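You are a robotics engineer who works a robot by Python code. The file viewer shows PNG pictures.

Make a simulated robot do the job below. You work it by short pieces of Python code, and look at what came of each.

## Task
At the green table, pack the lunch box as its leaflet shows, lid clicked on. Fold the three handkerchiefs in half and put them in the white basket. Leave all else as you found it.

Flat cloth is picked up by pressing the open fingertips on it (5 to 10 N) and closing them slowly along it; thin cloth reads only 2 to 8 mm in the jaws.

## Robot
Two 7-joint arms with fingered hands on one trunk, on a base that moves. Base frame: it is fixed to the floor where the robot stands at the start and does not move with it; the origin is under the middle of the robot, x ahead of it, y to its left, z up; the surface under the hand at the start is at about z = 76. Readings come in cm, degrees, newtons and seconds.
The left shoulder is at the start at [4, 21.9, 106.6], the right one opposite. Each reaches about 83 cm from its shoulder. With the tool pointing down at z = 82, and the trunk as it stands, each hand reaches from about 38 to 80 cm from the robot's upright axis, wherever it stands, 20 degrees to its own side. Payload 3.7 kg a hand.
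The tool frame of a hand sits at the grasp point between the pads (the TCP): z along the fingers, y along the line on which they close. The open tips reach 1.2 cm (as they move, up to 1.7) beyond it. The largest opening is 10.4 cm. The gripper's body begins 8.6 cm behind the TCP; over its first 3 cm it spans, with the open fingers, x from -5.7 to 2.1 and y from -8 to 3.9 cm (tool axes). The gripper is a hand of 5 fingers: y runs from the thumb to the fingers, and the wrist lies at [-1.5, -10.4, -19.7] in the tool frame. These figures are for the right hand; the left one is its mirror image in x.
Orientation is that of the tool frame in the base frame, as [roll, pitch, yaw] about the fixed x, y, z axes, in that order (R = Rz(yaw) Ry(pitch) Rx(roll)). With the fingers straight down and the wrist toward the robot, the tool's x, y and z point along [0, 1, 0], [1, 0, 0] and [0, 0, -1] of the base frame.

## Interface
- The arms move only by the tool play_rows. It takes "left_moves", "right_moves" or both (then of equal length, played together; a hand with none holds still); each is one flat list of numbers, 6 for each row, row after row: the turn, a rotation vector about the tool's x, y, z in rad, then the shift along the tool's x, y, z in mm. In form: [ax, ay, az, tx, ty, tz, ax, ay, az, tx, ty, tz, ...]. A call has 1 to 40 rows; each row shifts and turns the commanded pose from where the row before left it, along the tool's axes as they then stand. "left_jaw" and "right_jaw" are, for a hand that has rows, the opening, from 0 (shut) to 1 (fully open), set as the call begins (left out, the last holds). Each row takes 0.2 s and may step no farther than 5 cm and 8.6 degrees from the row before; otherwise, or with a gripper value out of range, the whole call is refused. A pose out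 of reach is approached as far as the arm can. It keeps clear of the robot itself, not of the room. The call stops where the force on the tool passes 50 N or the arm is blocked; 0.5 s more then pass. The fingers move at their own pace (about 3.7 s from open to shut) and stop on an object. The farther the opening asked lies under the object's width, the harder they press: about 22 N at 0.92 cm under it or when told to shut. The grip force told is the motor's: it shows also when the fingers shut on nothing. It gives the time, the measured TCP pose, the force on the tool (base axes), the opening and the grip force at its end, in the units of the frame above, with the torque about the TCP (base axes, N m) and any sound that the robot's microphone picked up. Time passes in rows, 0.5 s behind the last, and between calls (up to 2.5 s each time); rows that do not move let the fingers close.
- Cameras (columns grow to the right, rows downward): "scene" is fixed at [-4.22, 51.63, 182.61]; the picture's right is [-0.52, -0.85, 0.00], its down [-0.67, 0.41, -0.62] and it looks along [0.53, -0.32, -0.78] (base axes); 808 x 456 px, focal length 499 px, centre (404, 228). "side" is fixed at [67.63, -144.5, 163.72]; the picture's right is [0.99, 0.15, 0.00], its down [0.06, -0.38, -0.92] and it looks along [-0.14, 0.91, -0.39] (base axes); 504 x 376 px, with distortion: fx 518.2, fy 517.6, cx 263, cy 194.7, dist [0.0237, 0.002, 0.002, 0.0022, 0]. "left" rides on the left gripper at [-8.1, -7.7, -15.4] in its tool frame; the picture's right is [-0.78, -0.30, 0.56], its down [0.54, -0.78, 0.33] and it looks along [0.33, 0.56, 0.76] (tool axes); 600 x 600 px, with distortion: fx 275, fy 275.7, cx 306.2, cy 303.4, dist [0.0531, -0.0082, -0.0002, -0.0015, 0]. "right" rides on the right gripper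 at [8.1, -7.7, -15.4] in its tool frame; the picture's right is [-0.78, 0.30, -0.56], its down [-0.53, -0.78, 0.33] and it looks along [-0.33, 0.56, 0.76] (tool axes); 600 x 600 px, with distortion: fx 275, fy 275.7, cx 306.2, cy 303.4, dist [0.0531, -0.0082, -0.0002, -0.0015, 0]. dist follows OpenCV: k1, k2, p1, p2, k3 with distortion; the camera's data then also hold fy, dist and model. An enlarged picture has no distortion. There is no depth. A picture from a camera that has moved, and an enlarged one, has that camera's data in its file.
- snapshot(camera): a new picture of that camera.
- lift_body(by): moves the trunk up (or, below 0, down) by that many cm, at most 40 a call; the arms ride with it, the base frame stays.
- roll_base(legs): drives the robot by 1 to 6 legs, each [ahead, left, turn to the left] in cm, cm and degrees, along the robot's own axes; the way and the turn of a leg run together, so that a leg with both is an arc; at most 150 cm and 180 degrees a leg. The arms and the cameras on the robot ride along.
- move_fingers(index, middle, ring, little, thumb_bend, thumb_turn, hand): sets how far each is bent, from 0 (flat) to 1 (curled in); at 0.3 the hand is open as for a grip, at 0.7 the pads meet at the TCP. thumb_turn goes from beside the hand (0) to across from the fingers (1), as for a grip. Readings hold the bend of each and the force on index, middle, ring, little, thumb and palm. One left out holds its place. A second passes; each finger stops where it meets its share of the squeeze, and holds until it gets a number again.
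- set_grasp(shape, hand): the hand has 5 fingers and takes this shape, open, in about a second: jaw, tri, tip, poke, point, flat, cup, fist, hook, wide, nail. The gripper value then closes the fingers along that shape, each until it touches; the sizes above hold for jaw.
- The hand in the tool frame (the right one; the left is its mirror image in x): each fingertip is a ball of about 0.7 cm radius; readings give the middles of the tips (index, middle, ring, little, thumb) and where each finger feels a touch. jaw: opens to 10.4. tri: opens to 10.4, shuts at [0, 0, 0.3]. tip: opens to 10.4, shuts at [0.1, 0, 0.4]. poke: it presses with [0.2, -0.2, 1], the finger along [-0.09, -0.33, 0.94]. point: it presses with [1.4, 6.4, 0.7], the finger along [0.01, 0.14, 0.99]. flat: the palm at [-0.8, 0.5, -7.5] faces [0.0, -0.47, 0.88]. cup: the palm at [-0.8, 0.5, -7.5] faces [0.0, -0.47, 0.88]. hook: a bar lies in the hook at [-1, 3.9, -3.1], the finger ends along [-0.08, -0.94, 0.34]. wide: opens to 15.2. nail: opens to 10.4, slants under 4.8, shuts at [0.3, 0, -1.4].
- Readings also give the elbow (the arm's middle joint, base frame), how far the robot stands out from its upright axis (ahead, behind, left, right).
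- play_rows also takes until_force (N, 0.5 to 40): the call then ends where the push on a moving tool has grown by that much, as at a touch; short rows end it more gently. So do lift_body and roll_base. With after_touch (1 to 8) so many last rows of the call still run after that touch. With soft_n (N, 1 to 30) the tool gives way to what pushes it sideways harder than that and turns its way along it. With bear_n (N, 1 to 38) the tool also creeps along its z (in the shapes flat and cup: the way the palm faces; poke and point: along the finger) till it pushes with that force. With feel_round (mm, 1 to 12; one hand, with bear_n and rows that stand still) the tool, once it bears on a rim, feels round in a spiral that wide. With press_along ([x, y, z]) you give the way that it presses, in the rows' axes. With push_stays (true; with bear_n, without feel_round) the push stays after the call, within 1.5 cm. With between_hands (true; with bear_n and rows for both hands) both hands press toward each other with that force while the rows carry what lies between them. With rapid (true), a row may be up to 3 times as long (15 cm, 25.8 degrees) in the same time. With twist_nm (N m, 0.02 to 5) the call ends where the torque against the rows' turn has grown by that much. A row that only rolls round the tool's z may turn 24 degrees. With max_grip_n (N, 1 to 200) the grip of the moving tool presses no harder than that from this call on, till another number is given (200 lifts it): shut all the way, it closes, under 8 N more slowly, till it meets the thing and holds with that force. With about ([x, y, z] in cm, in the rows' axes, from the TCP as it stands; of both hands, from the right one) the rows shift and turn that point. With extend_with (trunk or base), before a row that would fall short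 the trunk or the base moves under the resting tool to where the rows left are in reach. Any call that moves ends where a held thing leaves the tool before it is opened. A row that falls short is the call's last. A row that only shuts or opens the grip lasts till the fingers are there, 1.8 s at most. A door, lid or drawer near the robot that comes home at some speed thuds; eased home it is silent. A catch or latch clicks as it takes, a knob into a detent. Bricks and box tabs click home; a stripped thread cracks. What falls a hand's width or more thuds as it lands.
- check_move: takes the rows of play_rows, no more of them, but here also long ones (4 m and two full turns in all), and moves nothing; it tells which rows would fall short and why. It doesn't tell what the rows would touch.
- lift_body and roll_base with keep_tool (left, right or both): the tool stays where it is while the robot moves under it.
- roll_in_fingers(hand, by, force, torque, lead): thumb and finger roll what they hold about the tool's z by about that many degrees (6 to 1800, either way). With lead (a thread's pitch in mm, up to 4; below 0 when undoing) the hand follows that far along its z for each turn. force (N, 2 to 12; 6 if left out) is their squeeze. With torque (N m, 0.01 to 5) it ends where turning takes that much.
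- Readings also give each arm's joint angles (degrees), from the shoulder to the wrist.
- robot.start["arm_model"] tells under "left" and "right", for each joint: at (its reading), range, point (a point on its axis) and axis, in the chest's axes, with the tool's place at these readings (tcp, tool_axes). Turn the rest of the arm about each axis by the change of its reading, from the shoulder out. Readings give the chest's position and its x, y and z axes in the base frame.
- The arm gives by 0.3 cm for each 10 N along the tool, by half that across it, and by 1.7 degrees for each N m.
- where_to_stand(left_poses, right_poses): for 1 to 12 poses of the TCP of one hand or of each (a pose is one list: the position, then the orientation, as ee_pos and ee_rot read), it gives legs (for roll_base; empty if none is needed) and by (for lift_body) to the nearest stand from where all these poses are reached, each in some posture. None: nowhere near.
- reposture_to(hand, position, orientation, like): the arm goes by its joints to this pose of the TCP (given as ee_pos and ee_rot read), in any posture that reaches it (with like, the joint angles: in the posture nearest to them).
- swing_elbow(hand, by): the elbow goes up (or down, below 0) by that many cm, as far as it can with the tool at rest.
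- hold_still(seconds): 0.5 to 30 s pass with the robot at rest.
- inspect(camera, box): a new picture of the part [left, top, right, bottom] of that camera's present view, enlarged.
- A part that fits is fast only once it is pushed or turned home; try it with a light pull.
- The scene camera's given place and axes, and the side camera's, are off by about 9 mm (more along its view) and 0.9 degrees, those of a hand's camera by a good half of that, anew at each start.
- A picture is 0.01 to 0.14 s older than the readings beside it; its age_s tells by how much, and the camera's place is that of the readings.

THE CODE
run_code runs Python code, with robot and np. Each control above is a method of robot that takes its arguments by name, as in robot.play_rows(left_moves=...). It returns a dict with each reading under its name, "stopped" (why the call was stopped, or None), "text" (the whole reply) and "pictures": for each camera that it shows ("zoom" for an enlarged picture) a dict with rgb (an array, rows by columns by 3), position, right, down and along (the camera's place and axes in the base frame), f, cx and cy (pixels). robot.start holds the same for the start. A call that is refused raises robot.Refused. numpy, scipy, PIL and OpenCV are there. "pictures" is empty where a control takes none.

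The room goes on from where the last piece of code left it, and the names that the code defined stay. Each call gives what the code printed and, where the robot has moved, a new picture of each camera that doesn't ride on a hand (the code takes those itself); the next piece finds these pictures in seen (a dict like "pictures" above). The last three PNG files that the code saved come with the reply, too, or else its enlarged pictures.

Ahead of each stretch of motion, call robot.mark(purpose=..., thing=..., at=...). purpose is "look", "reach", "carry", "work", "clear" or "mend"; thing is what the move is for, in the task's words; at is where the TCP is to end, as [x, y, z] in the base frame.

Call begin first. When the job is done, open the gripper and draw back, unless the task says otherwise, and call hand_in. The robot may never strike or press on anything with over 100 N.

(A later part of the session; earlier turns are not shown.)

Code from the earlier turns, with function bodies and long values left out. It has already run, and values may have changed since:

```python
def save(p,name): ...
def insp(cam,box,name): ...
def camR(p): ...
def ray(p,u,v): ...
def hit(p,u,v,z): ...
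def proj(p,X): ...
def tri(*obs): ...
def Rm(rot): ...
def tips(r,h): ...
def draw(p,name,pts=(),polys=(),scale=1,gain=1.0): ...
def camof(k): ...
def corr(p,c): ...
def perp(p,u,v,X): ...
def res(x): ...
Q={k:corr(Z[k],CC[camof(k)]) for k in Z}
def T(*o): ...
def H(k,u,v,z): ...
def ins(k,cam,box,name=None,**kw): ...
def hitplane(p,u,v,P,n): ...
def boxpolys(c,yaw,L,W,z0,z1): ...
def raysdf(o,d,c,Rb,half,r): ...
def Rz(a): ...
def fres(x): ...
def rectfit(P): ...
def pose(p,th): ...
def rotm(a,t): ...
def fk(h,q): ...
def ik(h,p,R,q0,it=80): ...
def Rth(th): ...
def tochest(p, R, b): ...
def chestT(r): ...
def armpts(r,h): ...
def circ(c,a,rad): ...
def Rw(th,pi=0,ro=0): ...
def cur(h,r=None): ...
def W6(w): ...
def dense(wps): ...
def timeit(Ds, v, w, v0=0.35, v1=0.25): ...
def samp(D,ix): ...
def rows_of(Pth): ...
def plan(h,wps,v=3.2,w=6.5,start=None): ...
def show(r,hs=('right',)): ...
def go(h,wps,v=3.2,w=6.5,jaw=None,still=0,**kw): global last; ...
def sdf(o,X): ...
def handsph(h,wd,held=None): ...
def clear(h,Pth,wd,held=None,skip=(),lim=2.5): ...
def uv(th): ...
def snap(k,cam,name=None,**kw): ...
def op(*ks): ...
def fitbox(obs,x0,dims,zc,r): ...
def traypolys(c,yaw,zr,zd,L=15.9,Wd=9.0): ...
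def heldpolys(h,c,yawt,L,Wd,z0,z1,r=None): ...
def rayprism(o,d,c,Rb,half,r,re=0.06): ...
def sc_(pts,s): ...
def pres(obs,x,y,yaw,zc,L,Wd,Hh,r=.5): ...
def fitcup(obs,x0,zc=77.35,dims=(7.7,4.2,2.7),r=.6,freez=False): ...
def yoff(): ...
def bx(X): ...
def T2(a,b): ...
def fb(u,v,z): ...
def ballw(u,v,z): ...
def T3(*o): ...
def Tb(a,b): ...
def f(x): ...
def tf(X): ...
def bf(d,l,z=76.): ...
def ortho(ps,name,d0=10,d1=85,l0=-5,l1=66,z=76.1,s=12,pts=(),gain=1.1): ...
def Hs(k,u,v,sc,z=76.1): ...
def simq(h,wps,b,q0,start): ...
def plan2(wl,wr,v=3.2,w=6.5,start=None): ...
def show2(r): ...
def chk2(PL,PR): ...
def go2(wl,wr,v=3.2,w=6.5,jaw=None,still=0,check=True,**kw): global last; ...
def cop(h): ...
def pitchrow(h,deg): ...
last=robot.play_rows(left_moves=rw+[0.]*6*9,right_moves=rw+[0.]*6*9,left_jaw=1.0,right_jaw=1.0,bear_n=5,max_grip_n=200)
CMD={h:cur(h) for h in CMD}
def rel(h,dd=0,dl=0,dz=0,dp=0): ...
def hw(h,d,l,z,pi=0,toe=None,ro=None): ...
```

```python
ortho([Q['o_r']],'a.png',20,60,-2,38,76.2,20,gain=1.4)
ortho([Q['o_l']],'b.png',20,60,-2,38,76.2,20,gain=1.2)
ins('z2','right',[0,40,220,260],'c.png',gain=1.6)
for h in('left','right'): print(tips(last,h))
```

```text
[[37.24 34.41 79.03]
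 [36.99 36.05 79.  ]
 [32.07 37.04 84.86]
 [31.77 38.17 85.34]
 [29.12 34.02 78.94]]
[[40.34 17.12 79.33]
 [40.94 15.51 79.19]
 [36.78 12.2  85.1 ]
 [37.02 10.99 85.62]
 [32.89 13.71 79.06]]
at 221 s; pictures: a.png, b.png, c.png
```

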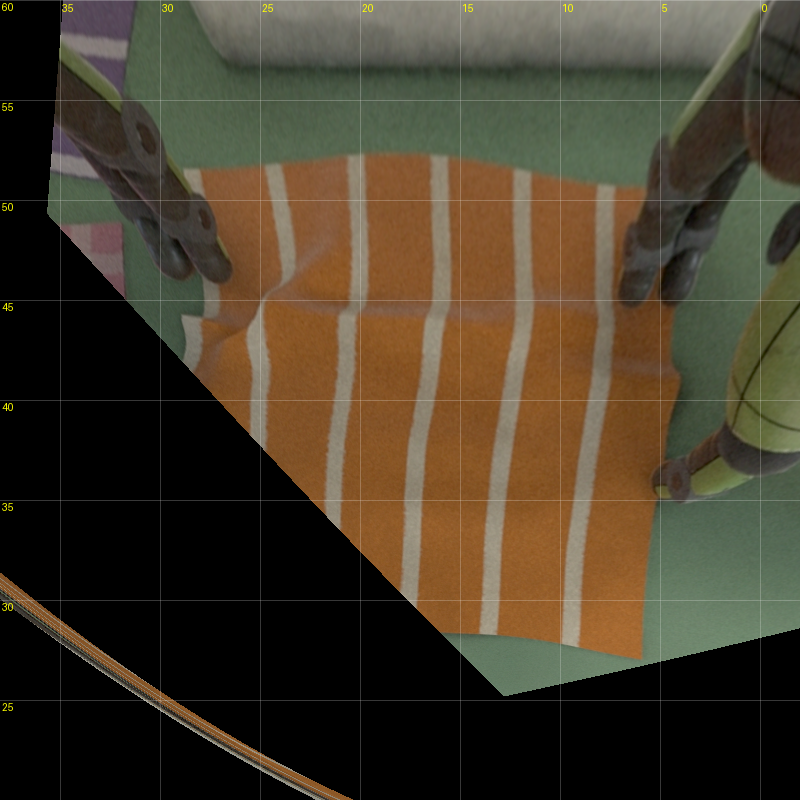

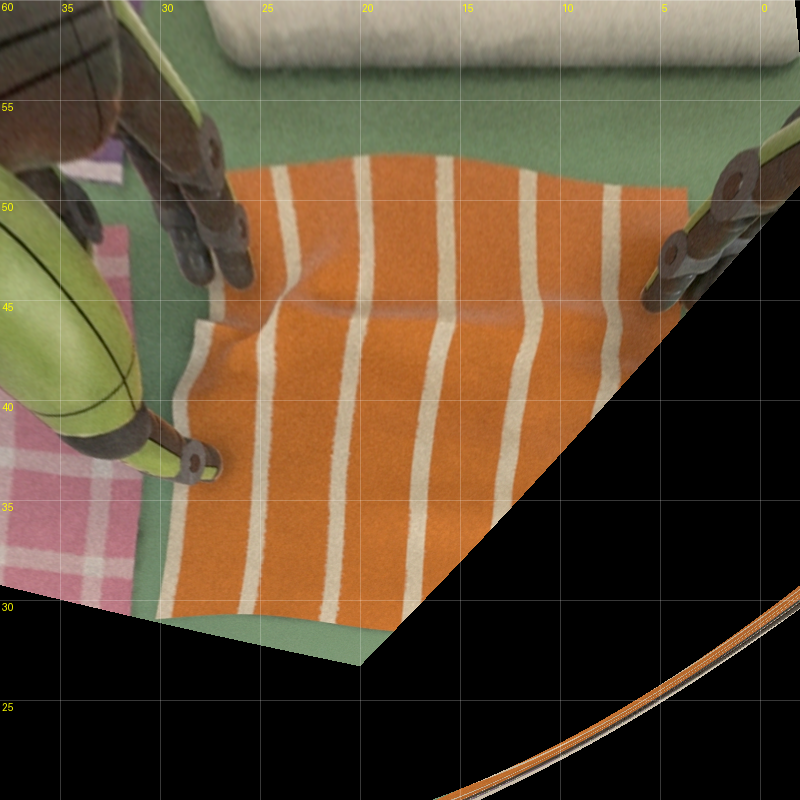

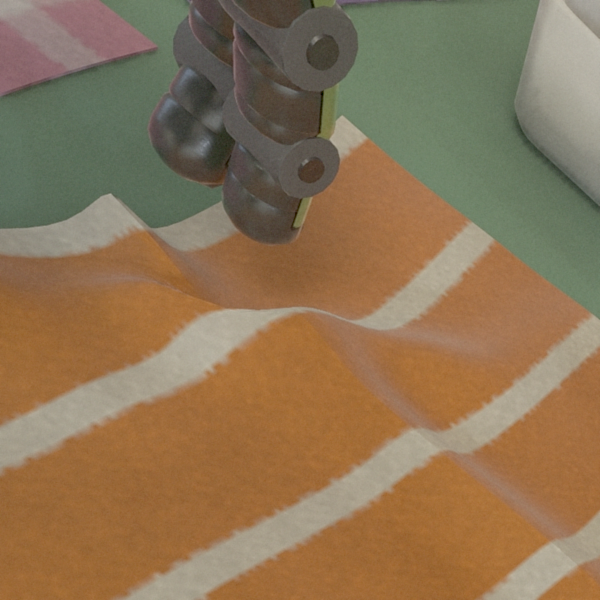

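```python
robot.mark(purpose='mend',thing='orange handkerchief',at=bf(39.2,6.8,77.4).tolist())
F0={h:cop(h) for h in('left','right')}
go2([hw('left',40.5,25.8,78.1,.8,6,1.5),hw('left',40.5,25.8,77.25,.8,6,1.5)],[hw('right',39.2,6.8,78.4,1.2,6,1.5),hw('right',39.2,6.8,77.55,1.2,6,1.5)],v=.6,still=1)
go2([],[],still=6,bear_n=5)
for h in('left','right'): print(h,F0[h],cop(h))
```

```text
t 222.3 stopped None []
left [40.49 25.74 77.25] [-5.68  0.7  -1.4 ] F [0.1, 0.4, 0.0] w 6.85 g 0.0 ff [0.0, 0.0, 0.0, 0.0, 0.0, 0.1] el [28. 58. 91.] q [ 59.  17. -78. 114.  26. -96.  78.] 
   tips [[-0.8, 3.97, 0.35], [0.86, 3.96, 0.35], [-0.03, -4.12, 0.27]]
right [39.2   6.77 77.51] [5.87 1.3  1.4 ] F [0.3, -0.2, 0.4] w 6.79 g 0.1 ff [0.0, 0.0, 0.0, 0.0, 0.0, 0.0] el [ 14. -22.  99.] q [ 56.  65. -73. 132.  36. -69.  66.] 
   tips [[0.93, 4.05, 0.33], [-0.79, 4.11, 0.43], [0.01, -4.1, 0.38]]
t 224.0 stopped None []
left [40.53 25.76 77.03] [-5.58  0.9  -1.4 ] F [-0.1, 0.3, 3.8] w 6.57 g 0.2 ff [0.1, 0.1, 0.0, 0.0, 0.0, 0.0] el [28. 58. 91.] q [ 58.  17. -78. 114.  25. -96.  78.] 
   tips [[-0.8, 3.97, 0.35], [0.78, 4.04, 0.38], [0.01, -4.24, 0.29]]
right [39.2   6.78 77.45] [5.97 1.2  1.4 ] F [0.6, -0.2, 4.7] w 6.67 g 0.1 ff [0.1, 0.0, 0.1, 0.0, 0.0, 0.1] el [ 14. -22.  99.] q [ 56.  65. -73. 132.  36. -69.  66.] 
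   tips [[0.93, 4.05, 0.33], [-0.79, 4.11, 0.43], [0.01, -4.1, 0.38]]
left (array([0.54, 0.28, 0.03]), array([ 0.05, -0.05,  0.04])) (array([ 0.38,  0.57, -3.85]), array([ 0.06, -0.02, -0.02]))
right (array([-0.23,  0.13, -0.09]), array([ 0.02,  0.01, -0.01])) (array([-0.43,  0.58, -4.23]), array([ 0.19,  0.02, -0.02]))
at 224 s; pictures: scene, side
```

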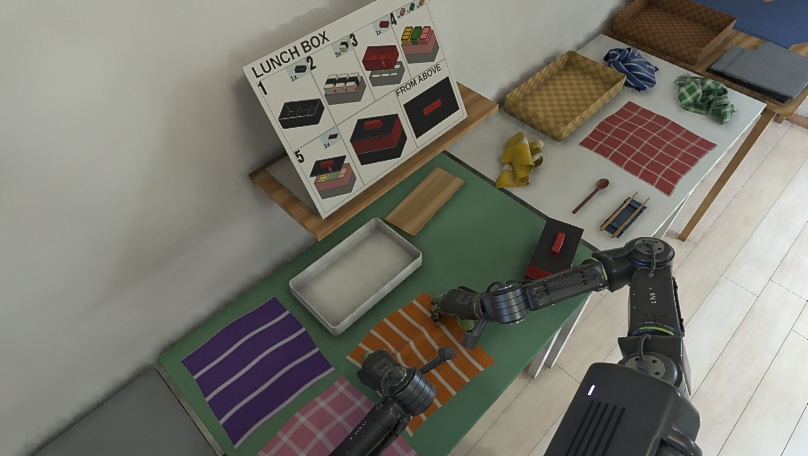

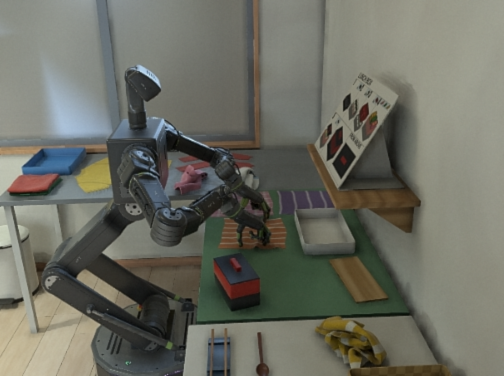

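```python
robot.mark(purpose='work',thing='orange handkerchief',at=bf(39.2,6.8,77.3).tolist())
def press(jaw,n,dl=0,dr=0,f=7):
    global last
    kw={} if jaw is None else dict(left_jaw=jaw,right_jaw=jaw)
    last=robot.play_rows(left_moves=pitchrow('left',dl)+[0.]*6*(n-1),right_moves=pitchrow('right',dr)+[0.]*6*(n-1),bear_n=f,**kw)
    for h in('left','right'): CMD[h]=cur(h)
    show2(last)
    for h in('left','right'):
        F,M=cop(h); F=F-F0[h][0]; M=M-F0[h][1]; print(h,'dF',F,'dM',M,'cop y %.1f'%(100*M[0]/F[2]))
press(0.42,5,0,-.5)
ins('o_s','side',[225,215,285,260],'a.png',gain=1.3)
snap('o_r','right','b.png',gain=1.4); snap('o_l','left','c.png',gain=1.2)
```

```text
t 225.5 stopped stopped in row 5 (left hand): the held thing left the tool; the commanded pose is now the measured one []
left [40.75 25.77 77.05] [-5.58  0.9  -1.5 ] F [1.4, 1.1, 2.9] w 4.06 g 0.0 ff [0.0, 0.1, 0.0, 0.0, 0.0, 0.0] el [28. 58. 91.] q [ 58.  17. -78. 114.  25. -96.  78.] 
   tips [[-0.87, 3.2, 0.52], [0.81, 2.76, 0.44], [0.05, -2.65, 0.3]]
right [39.38  6.82 77.34] [6.08 1.   1.3 ] F [1.8, 0.0, 2.9] w 2.01 g 8.9 ff [0.1, 0.0, 0.0, 0.1, 0.1, 0.0] el [ 14. -22.  99.] q [ 56.  65. -73. 131.  36. -69.  66.] 
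   tips [[0.76, 1.56, 0.3], [-0.92, 1.52, 0.34], [0.09, -0.9, 0.04]]
left dF [-0.6  -0.4  -5.26] dM [-0.   -0.04  0.03] cop y 0.1
right dF [ 0.06 -0.35 -4.17] dM [-0.07 -0.01 -0.  ] cop y 1.7
at 226 s; pictures: scene, side, a.png, b.png, c.png
```

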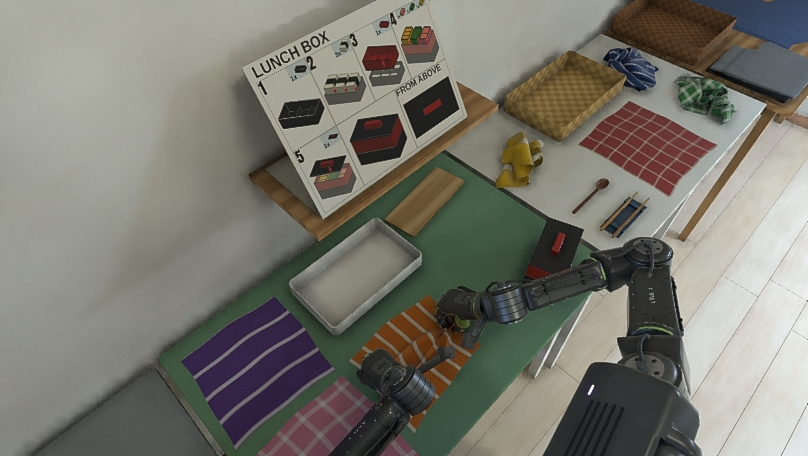

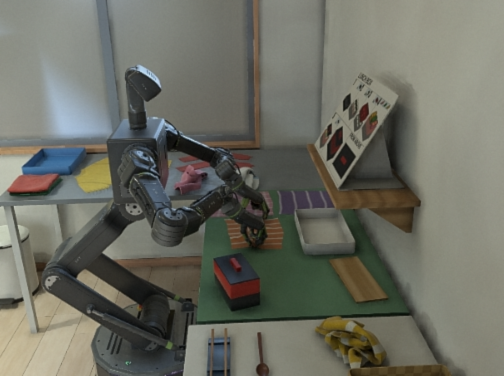

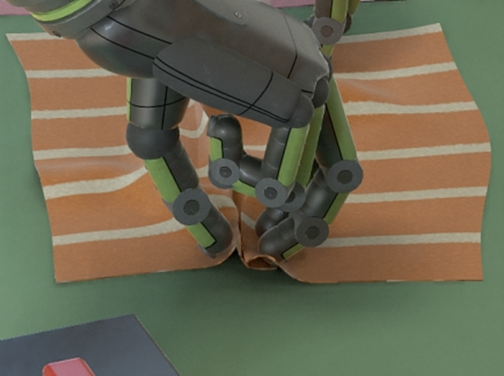

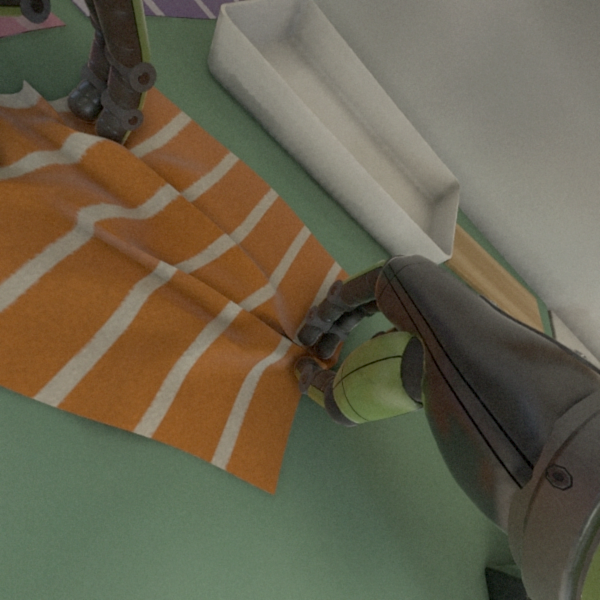

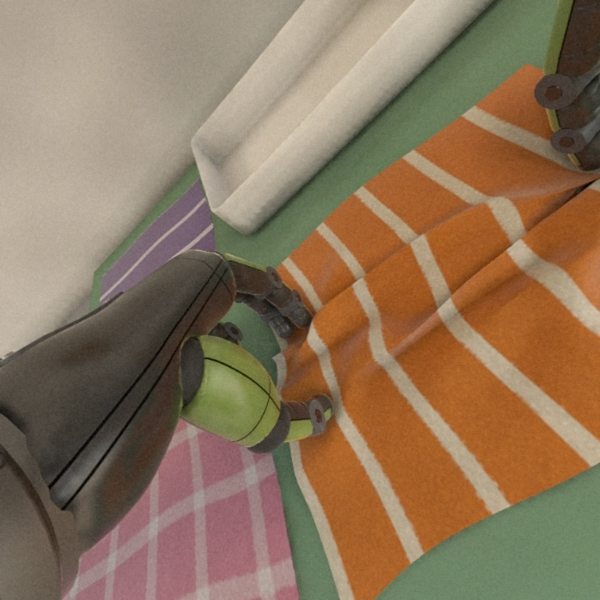

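```python
press(0,8,0,0,6)
ins('o_s','side',[225,215,285,260],'a.png',gain=1.3)
snap('o_r','right','b.png',gain=1.4); snap('o_l','left','c.png',gain=1.2)
```

```text
t 232.8 stopped None []
left [40.62 25.66 77.09] [-5.58  0.7  -1.6 ] F [1.4, -0.5, 6.0] w 4.37 g 0.1 ff [0.1, 0.0, 0.0, 0.0, 0.6, 0.0] el [28. 58. 91.] q [ 58.  17. -77. 114.  25. -96.  78.] 
   tips [[-0.88, 2.91, 0.37], [0.77, 2.96, 0.35], [-0.02, -2.9, 0.27]]
right [39.42  6.85 77.48] [6.17 1.3  1.4 ] F [1.6, 0.9, 6.5] w 0.93 g 21.6 ff [0.1, 0.0, 0.0, 0.0, 0.1, 0.0] el [ 14. -22.  99.] q [ 56.  65. -73. 131.  36. -69.  66.] 
   tips [[0.72, 1.16, 0.33], [-1.0, 0.99, 0.33], [0.1, -0.51, -0.01]]
left dF [-0.99  0.55 -6.03] dM [ 0.15  0.01 -0.04] cop y -2.5
right dF [ 0.75  1.96 -6.16] dM [-0.09  0.02 -0.03] cop y 1.5
at 233 s; pictures: scene, side, a.png, b.png, c.png
```

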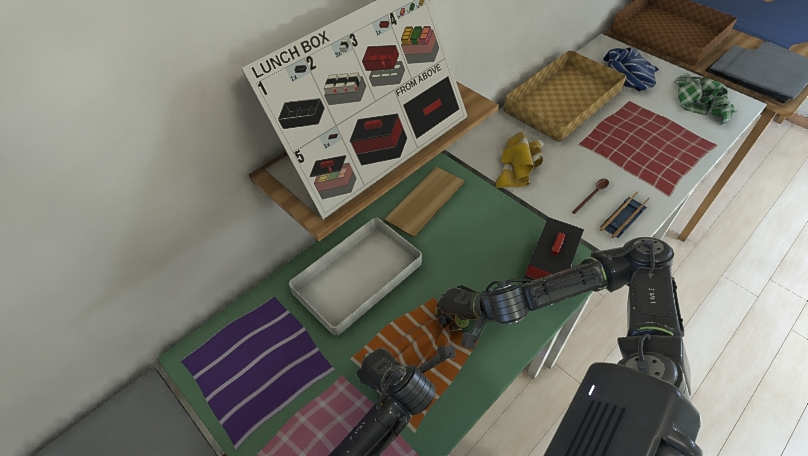

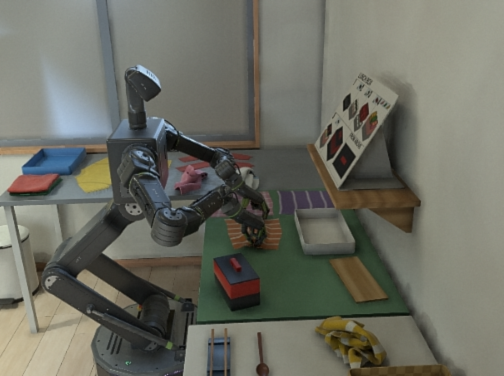

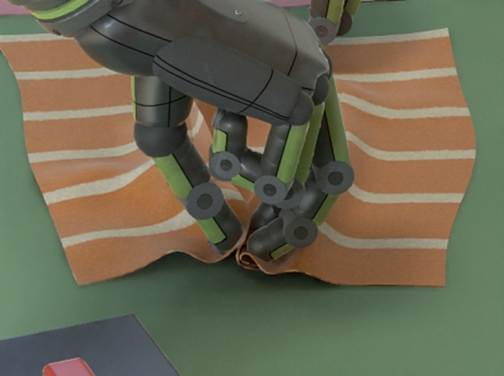

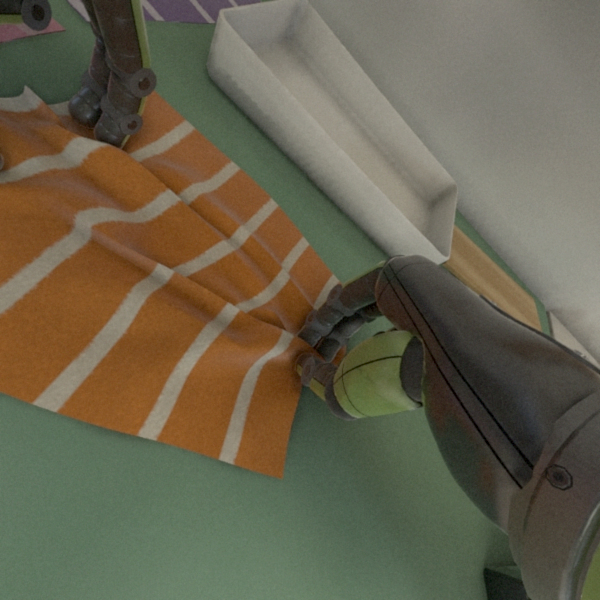

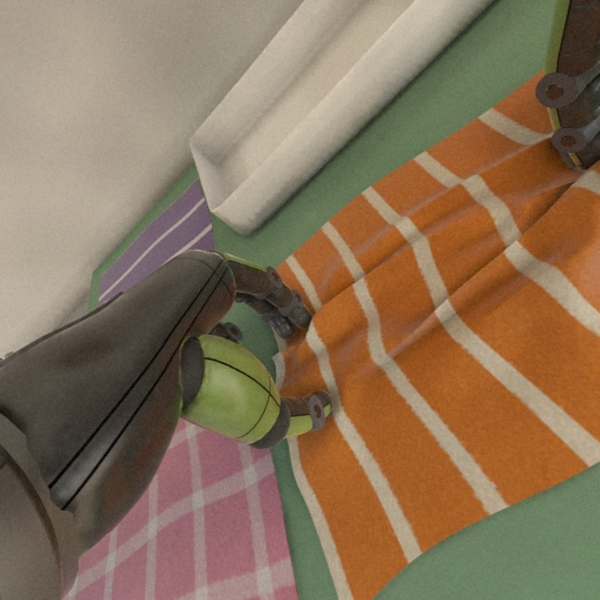

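```python
print(last['text'])
```

```text
clock: 232.8
left_ee_pos: [33.75, 34.2, 77.09]
left_ee_rot: [179.3, 1.6, 97.5]
left_ft_force: [1.4, -0.5, 6.0]
left_mean force: [0.79, -0.18, 6.02]
left_moment: [-0.07, 0.19, 0.0]
left_width: 4.37
left_grip_force: 0.1
left_shape: tri
left_bend: [0.54, 0.53, 0.95, 0.96, 0.54, 1.0]
left_finger forces: [0.1, 0.0, 0.0, 0.0, 0.6, 0.0]
left_fingertips: [[-0.88, 2.91, 0.37], [0.77, 2.96, 0.35], [2.43, -0.7, -5.61], [3.64, -0.77, -6.15], [-0.02, -2.9, 0.27]]
left_touch: [-, -, -, -, [-0.38, -3.34, 1.27]]
left_joint angles: [58.3, 17.2, -77.3, 113.5, 25.2, -95.7, 78.0]
left_elbow: [14.39, 62.39, 90.81]
right_ee_pos: [36.84, 15.61, 77.48]
right_ee_rot: [178.7, -1.4, 109.3]
right_ft_force: [1.6, 0.9, 6.5]
right_mean force: [1.71, 0.99, 6.31]
right_moment: [0.05, -0.06, 0.04]
right_width: 0.93
right_grip_force: 21.6
right_shape: tri
right_bend: [0.67, 0.69, 1.0, 1.0, 0.68, 1.0]
right_finger forces: [0.1, 0.0, 0.0, 0.0, 0.1, 0.0]
right_fingertips: [[0.72, 1.16, 0.33], [-1.0, 0.99, 0.33], [-2.55, -0.48, -6.47], [-3.68, -0.49, -7.11], [0.1, -0.51, -0.01]]
right_joint angles: [55.8, 65.0, -73.2, 131.3, 36.2, -68.6, 65.8]
right_elbow: [18.98, -17.9, 98.59]
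left joints allow a turn about the tool's z of: [230.0, -90.0]
right joints allow a turn about the tool's z of: [100.0, -230.0]
trunk travel left (down, up): [-30.3, 16.8]
robot x, y, heading: [-8.77, 26.61, 13.4]
stands out: [50.0, 40.0, 35.0, 57.0]
chest position: [-8.62, 26.73, 106.55]
chest axes: [[0.9741, 0.226, -0.0005], [-0.226, 0.9741, 0.001], [0.0007, -0.0009, 1.0]]
at 233 s; pictures: none, as the robot has not moved
```

```python
last=robot.play_rows(left_moves=pitchrow('left',-.3)+[0.]*6*7,left_jaw=0.0,bear_n=5)
for h in('left','right'): CMD[h]=cur(h)
show2(last); print(cop('left'))
snap('o_r','right','b.png',gain=1.4); snap('o_l','left','c.png',gain=1.2)
```

```text
t 234.6 stopped None []
left [40.66 25.7  77.06] [-5.58  0.8  -1.5 ] F [2.0, -0.8, 4.3] w 4.46 g 0.0 ff [0.0, 0.1, 0.1, 0.0, 0.2, 0.0] el [28. 58. 91.] q [ 58.  17. -77. 114.  25. -96.  78.] 
   tips [[-0.88, 2.91, 0.37], [0.9, 2.89, 0.32], [-0.02, -2.99, 0.34]]
right [39.38  6.86 77.5 ] [6.07 1.2  1.3 ] F [2.2, 0.6, 4.8] w 0.93 g 21.9 ff [0.0, 0.0, 0.0, 0.1, 0.0, 0.0] el [ 14. -22.  99.] q [ 56.  65. -73. 131.  36. -69.  66.] 
   tips [[0.72, 1.16, 0.33], [-0.98, 0.92, 0.34], [0.1, -0.51, -0.01]]
(array([-1.12,  1.52, -4.77]), array([ 0.14,  0.01, -0.02]))
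at 235 s; pictures: scene, side, b.png, c.png
```

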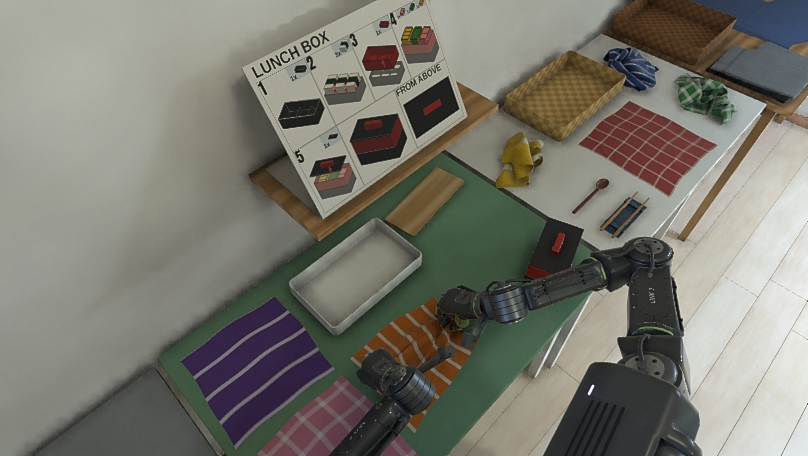

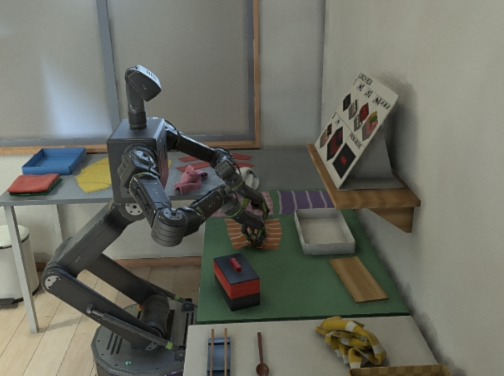

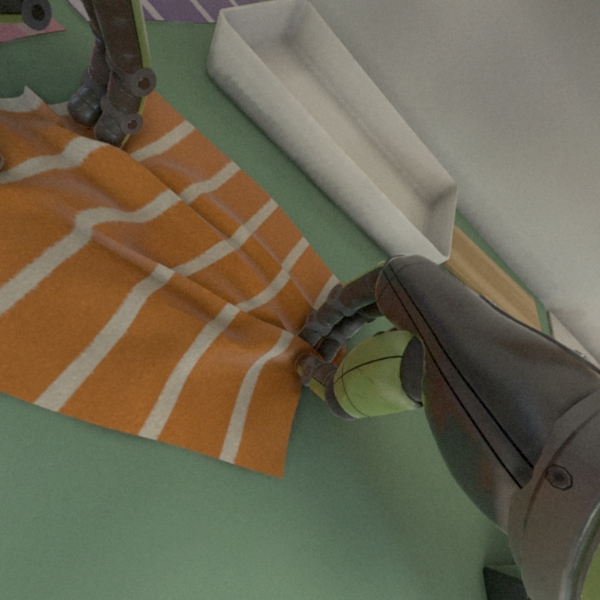

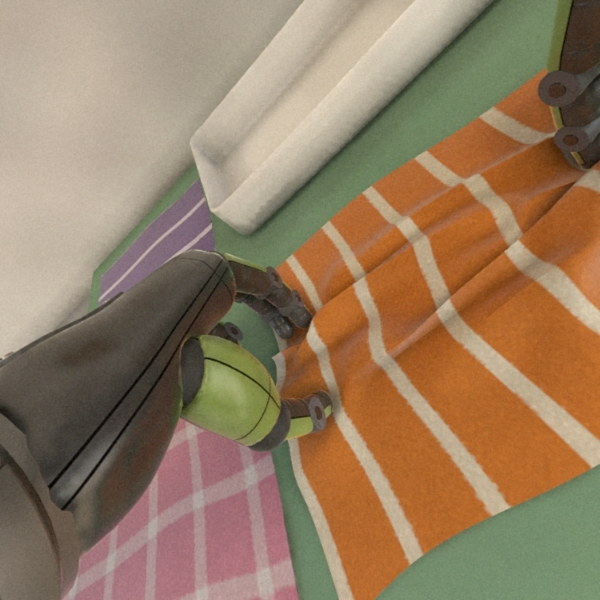

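```python
robot.mark(purpose='mend',thing='orange handkerchief',at=CMD['left'][:3].tolist())
last=robot.play_rows(left_moves=[0.]*6*2,left_jaw=0.48); show2(last)
last=robot.play_rows(left_moves=[0.]*6*10,left_jaw=0.0,bear_n=5)
for h in('left','right'): CMD[h]=cur(h)
show2(last); print(cop('left'))
snap('o_r','right','b.png',gain=1.4); snap('o_l','left','c.png',gain=1.2)
```

```text
t 236.0 stopped None []
left [40.69 25.69 77.09] [-5.58  0.8  -1.4 ] F [0.9, 0.6, 1.6] w 5.12 g 0.0 ff [0.0, 0.0, 0.0, 0.0, 0.1, 0.0] el [28. 58. 91.] q [ 58.  17. -77. 114.  25. -96.  78.] 
   tips [[-0.79, 3.11, 0.34], [0.86, 3.22, 0.42], [0.17, -3.37, 0.33]]
right [39.39  6.86 77.5 ] [6.07 1.2  1.4 ] F [2.2, 0.5, 5.1] w 0.93 g 21.9 ff [0.0, 0.0, 0.0, 0.0, 0.1, 0.0] el [ 14. -22.  99.] q [ 56.  65. -73. 131.  36. -69.  66.] 
   tips [[0.72, 1.16, 0.33], [-0.98, 0.92, 0.34], [0.1, -0.51, -0.01]]
t 240.6 stopped None []
left [40.72 25.65 77.13] [-5.57  1.   -1.5 ] F [1.7, -0.2, 4.1] w 0.0 g 22.3 ff [0.1, 0.0, 0.0, 0.0, 0.0, 0.0] el [28. 58. 91.] q [ 58.  17. -77. 114.  25. -96.  78.] 
   tips [[-0.87, 0.0, 0.31], [0.91, -0.24, 0.38], [-0.1, -1.4, 0.18]]
right [39.38  6.83 77.53] [6.07 1.2  1.4 ] F [1.7, 0.5, 5.3] w 0.93 g 21.8 ff [0.0, 0.1, 0.0, 0.0, 0.0, 0.0] el [ 14. -22.  99.] q [ 56.  65. -73. 131.  36. -69.  66.] 
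   tips [[0.72, 1.16, 0.33], [-0.98, 0.92, 0.34], [0.1, -0.51, -0.01]]
(array([-0.47,  1.66, -5.01]), array([ 0.01, -0.06,  0.02]))
at 241 s; pictures: scene, side, b.png, c.png
```

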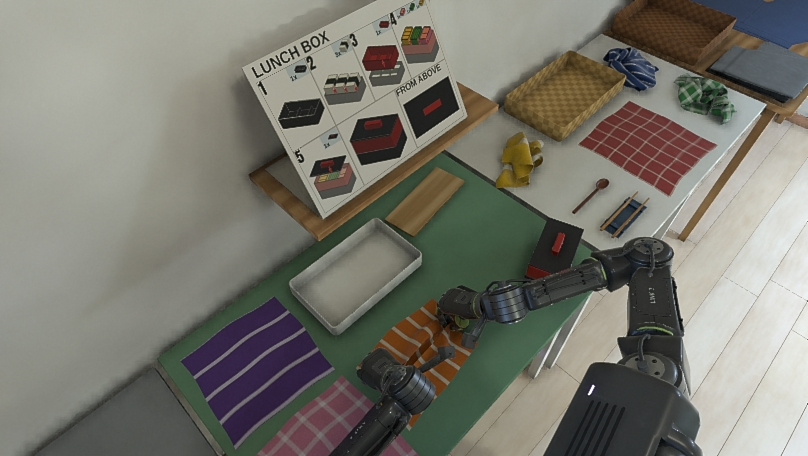

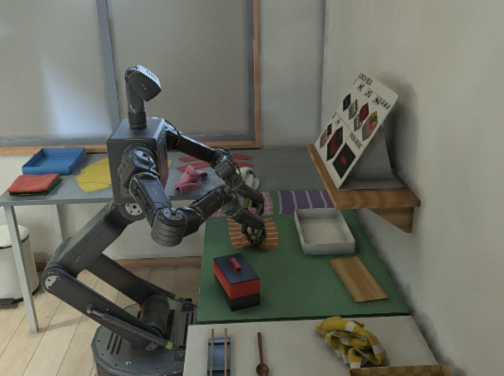

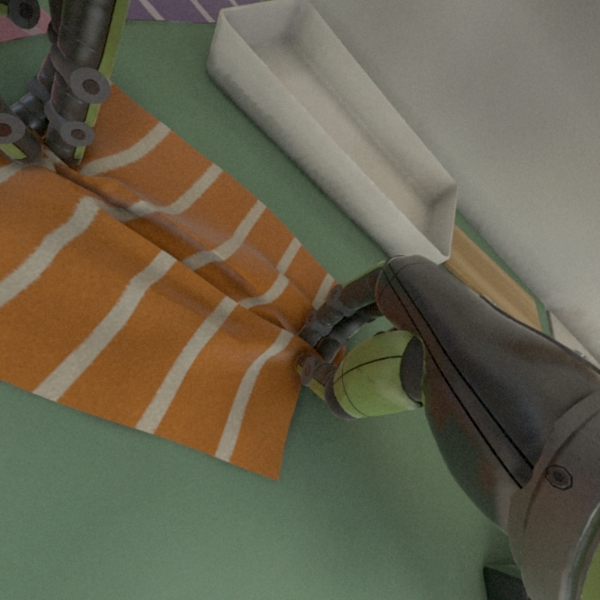

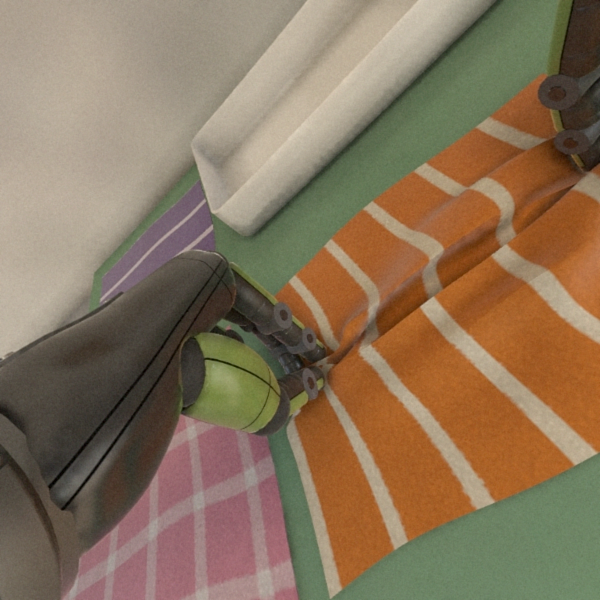

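```python
robot.mark(purpose='carry',thing='orange handkerchief',at=bf(41,6.9,83).tolist())
go2([hw('left',40.8,25.6,79,1,6,1.5),hw('left',41.2,25.5,83,3,6,2.5)],[hw('right',39.6,6.85,79.3,1.2,6,1.5),hw('right',40.6,6.9,83.3,3,6,2.5)],v=1.0)
ins('o_s','side',[225,205,295,258],'a.png',gain=1.3)
snap('o_r','right','b.png',gain=1.4); snap('o_l','left','c.png',gain=1.2)
```

```text
t 242.6 stopped None []
left [41.15 25.52 82.74] [-5.99  2.7  -2.3 ] F [0.3, 0.4, -0.2] w 0.0 g 22.5 ff [0.0, 0.1, 0.1, 0.0, 0.0, 0.0] el [29. 57. 93.] q [  62.   16.  -72.  117.   29. -101.   76.] 
   tips [[-0.91, -0.06, 0.31], [0.91, -0.24, 0.38], [-0.1, -1.4, 0.18]]
right [40.51  6.87 82.97] [6.19 2.6  2.5 ] F [0.3, 0.1, -0.2] w 0.9 g 22.1 ff [0.0, 0.0, 0.1, 0.0, 0.1, 0.0] el [ 15. -22. 100.] q [ 62.  66. -68. 133.  46. -72.  63.] 
   tips [[0.72, 1.16, 0.33], [-1.0, 0.86, 0.19], [0.04, -0.48, -0.06]]
at 243 s; pictures: scene, side, a.png, b.png, c.png
```

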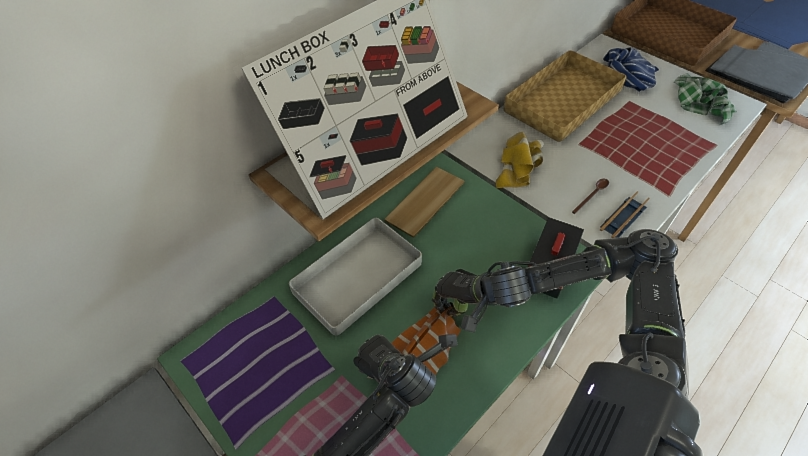

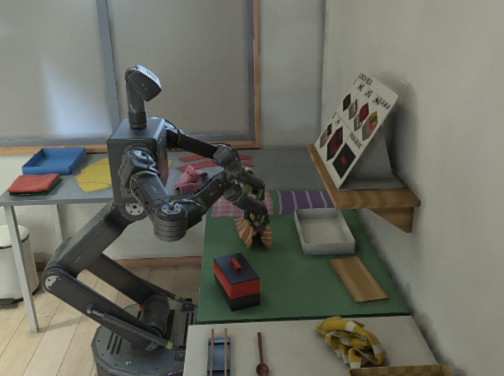

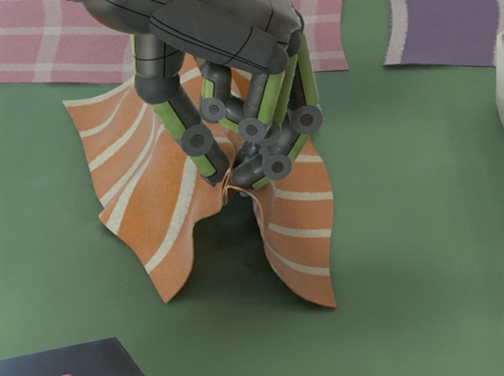

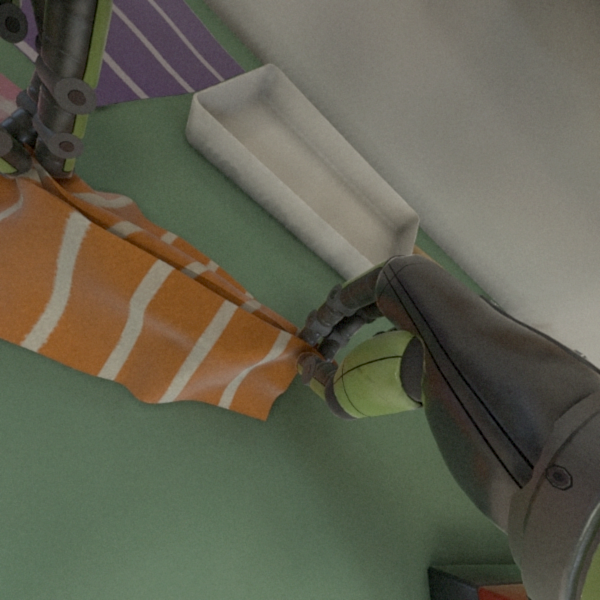

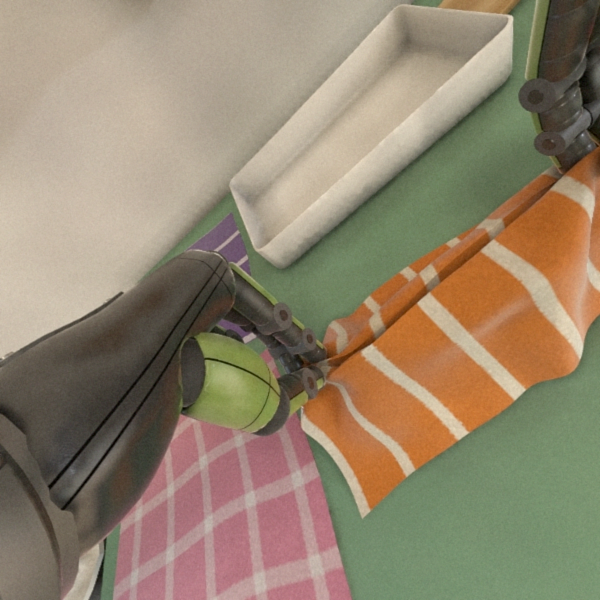

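```python
robot.mark(purpose='mend',thing='orange handkerchief',at=bf(39.4,6.85,77.5).tolist())
go2([hw('left',40.8,25.6,79,1,6,1.5),hw('left',40.7,25.65,77.2,.8,6,1.5)],[hw('right',39.6,6.85,79.3,1.0,6,1.5),hw('right',39.4,6.85,77.6,.8,6,1.5)],v=1.2,still=1)
ins('o_s','side',[215,208,295,268],'a.png',gain=1.3)
snap('o_r','right','b.png',gain=1.4); snap('o_l','left','c.png',gain=1.2)
```

```text
t 244.4 stopped None []
left [40.67 25.58 77.25] [-6.18  0.6  -1.7 ] F [1.3, -1.5, 5.5] w 0.0 g 22.0 ff [0.0, 0.0, 0.0, 0.0, 0.0, 0.0] el [28. 58. 91.] q [ 58.  17. -76. 113.  25. -96.  77.] 
   tips [[-0.91, -0.06, 0.31], [0.91, -0.24, 0.38], [-0.24, -1.4, 0.19]]
right [39.4   6.85 77.54] [6.18 1.   1.4 ] F [0.6, -0.7, 4.9] w 0.9 g 22.2 ff [0.1, 0.0, 0.1, 0.0, 0.0, 0.0] el [ 14. -22.  98.] q [ 55.  65. -72. 131.  37. -69.  65.] 
   tips [[0.72, 1.16, 0.33], [-1.0, 0.86, 0.19], [0.04, -0.48, -0.06]]
at 244 s; pictures: scene, side, a.png, b.png, c.png
```

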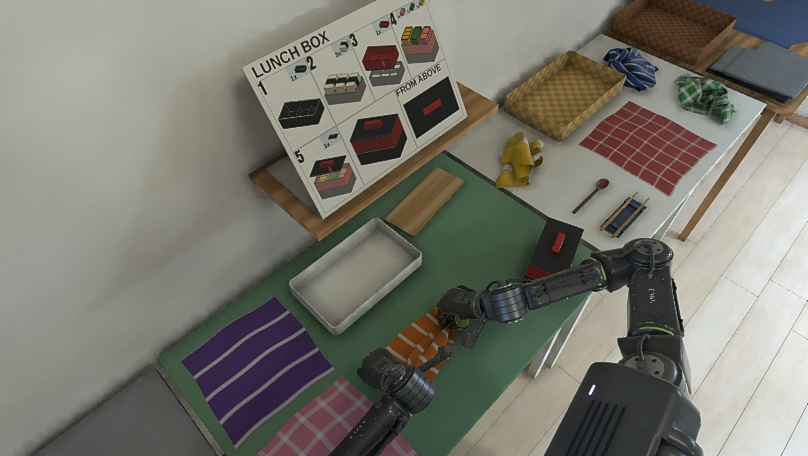

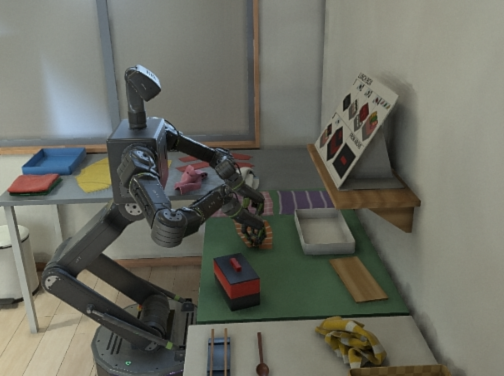

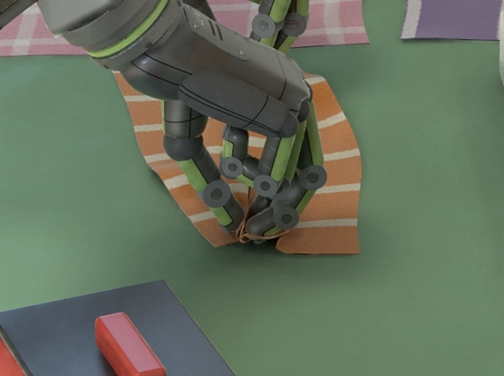

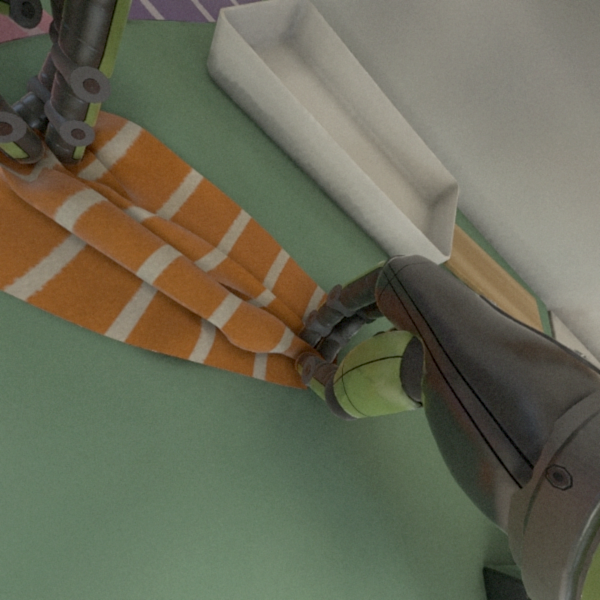

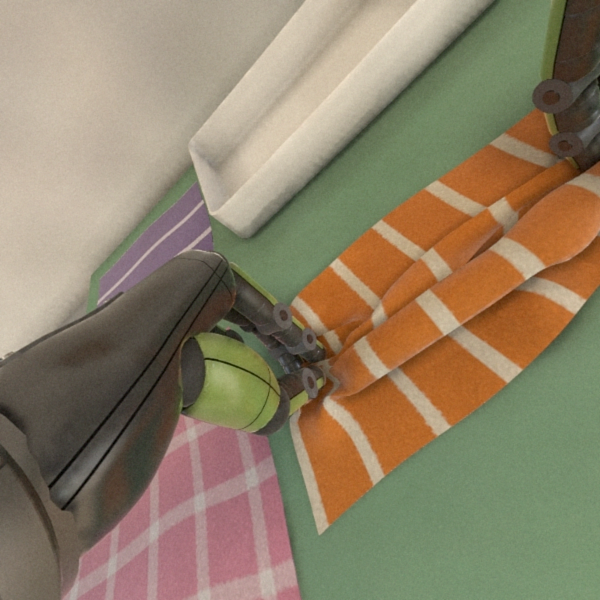

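```python
robot.mark(purpose='mend',thing='orange handkerchief',at=bf(38,6.85,77.5).tolist())
go2([rel('left',dd=-1.5)],[rel('right',dd=-1.0)],v=.15,jaw=0.9,still=5,bear_n=6)
for h in('left','right'): print(h,cop(h))
ins('o_s','side',[205,212,295,268],'a.png',gain=1.3)
snap('o_r','right','b.png',gain=1.4); snap('o_l','left','c.png',gain=1.2)
```

```text
t 248.9 stopped None []
left [39.3  25.65 76.99] [-5.98  0.8  -1.6 ] F [3.7, 1.3, 6.1] w 9.46 g 0.2 ff [0.1, 3.5, 0.0, 0.0, 0.1, 0.1] el [28. 58. 90.] q [ 57.  17. -77. 116.  24. -97.  78.] 
   tips [[-0.77, 5.42, 0.4], [0.86, 5.48, 0.39], [-0.08, -5.54, 0.35]]
right [38.48  6.9  77.31] [6.27 1.5  1.3 ] F [1.7, 0.8, 5.4] w 9.3 g 0.0 ff [0.0, 0.0, 0.0, 0.1, 0.4, 0.0] el [ 14. -22.  98.] q [ 53.  66. -72. 133.  35. -69.  66.] 
   tips [[0.9, 5.32, 0.34], [-0.87, 5.37, 0.44], [0.05, -5.62, 0.27]]
left (array([ 0.71,  3.78, -5.9 ]), array([-0.06, -0.01,  0.04]))
right (array([ 0.14,  3.17, -5.74]), array([-0.29, -0.07, -0.01]))
at 249 s; pictures: scene, side, a.png, b.png, c.png
```

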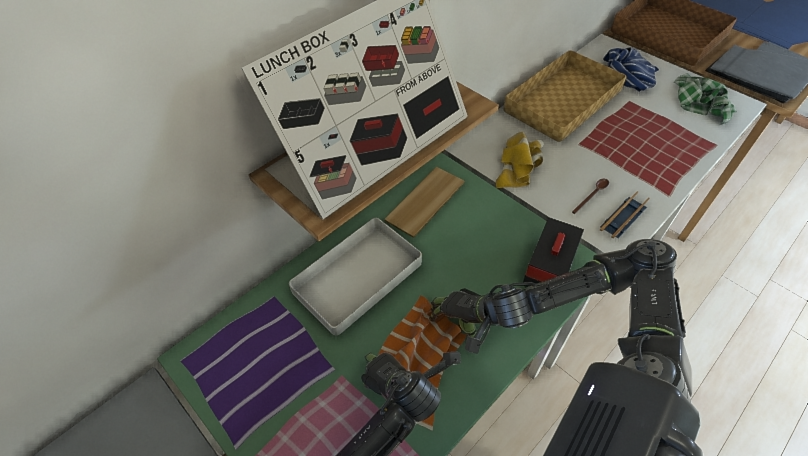

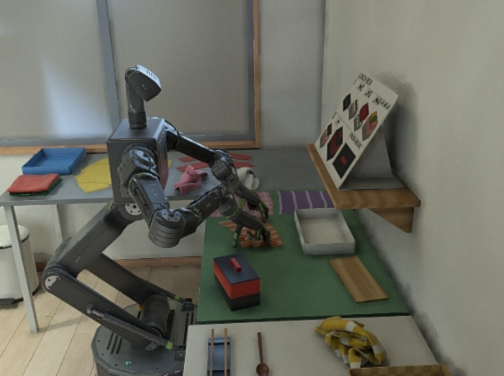

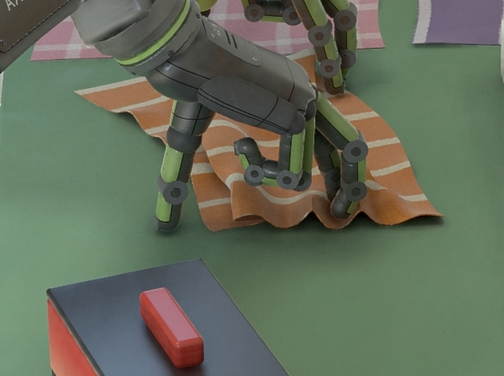

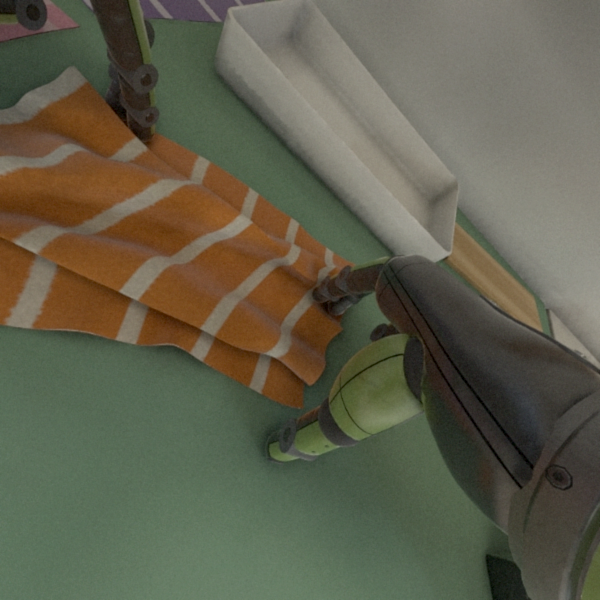

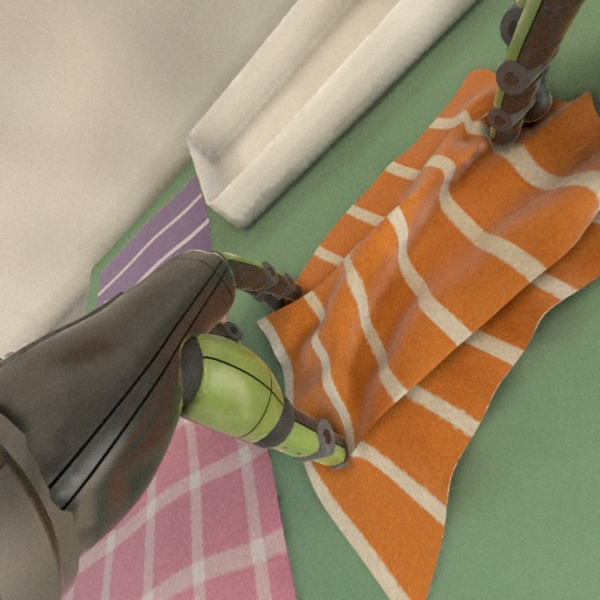

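```python
ins('o_c','scene',[340,270,530,456])
ortho([Q['o_r']],'a.png',20,60,-2,38,76.3,20,gain=1.4)
ortho([Q['o_l']],'b.png',20,60,-2,38,76.3,20,gain=1.2)
ortho([Q['o_c']],'c.png',20,60,-2,38,76.3,20,gain=1.2)
```

```text
at 249 s; pictures: a.png, b.png, c.png
```

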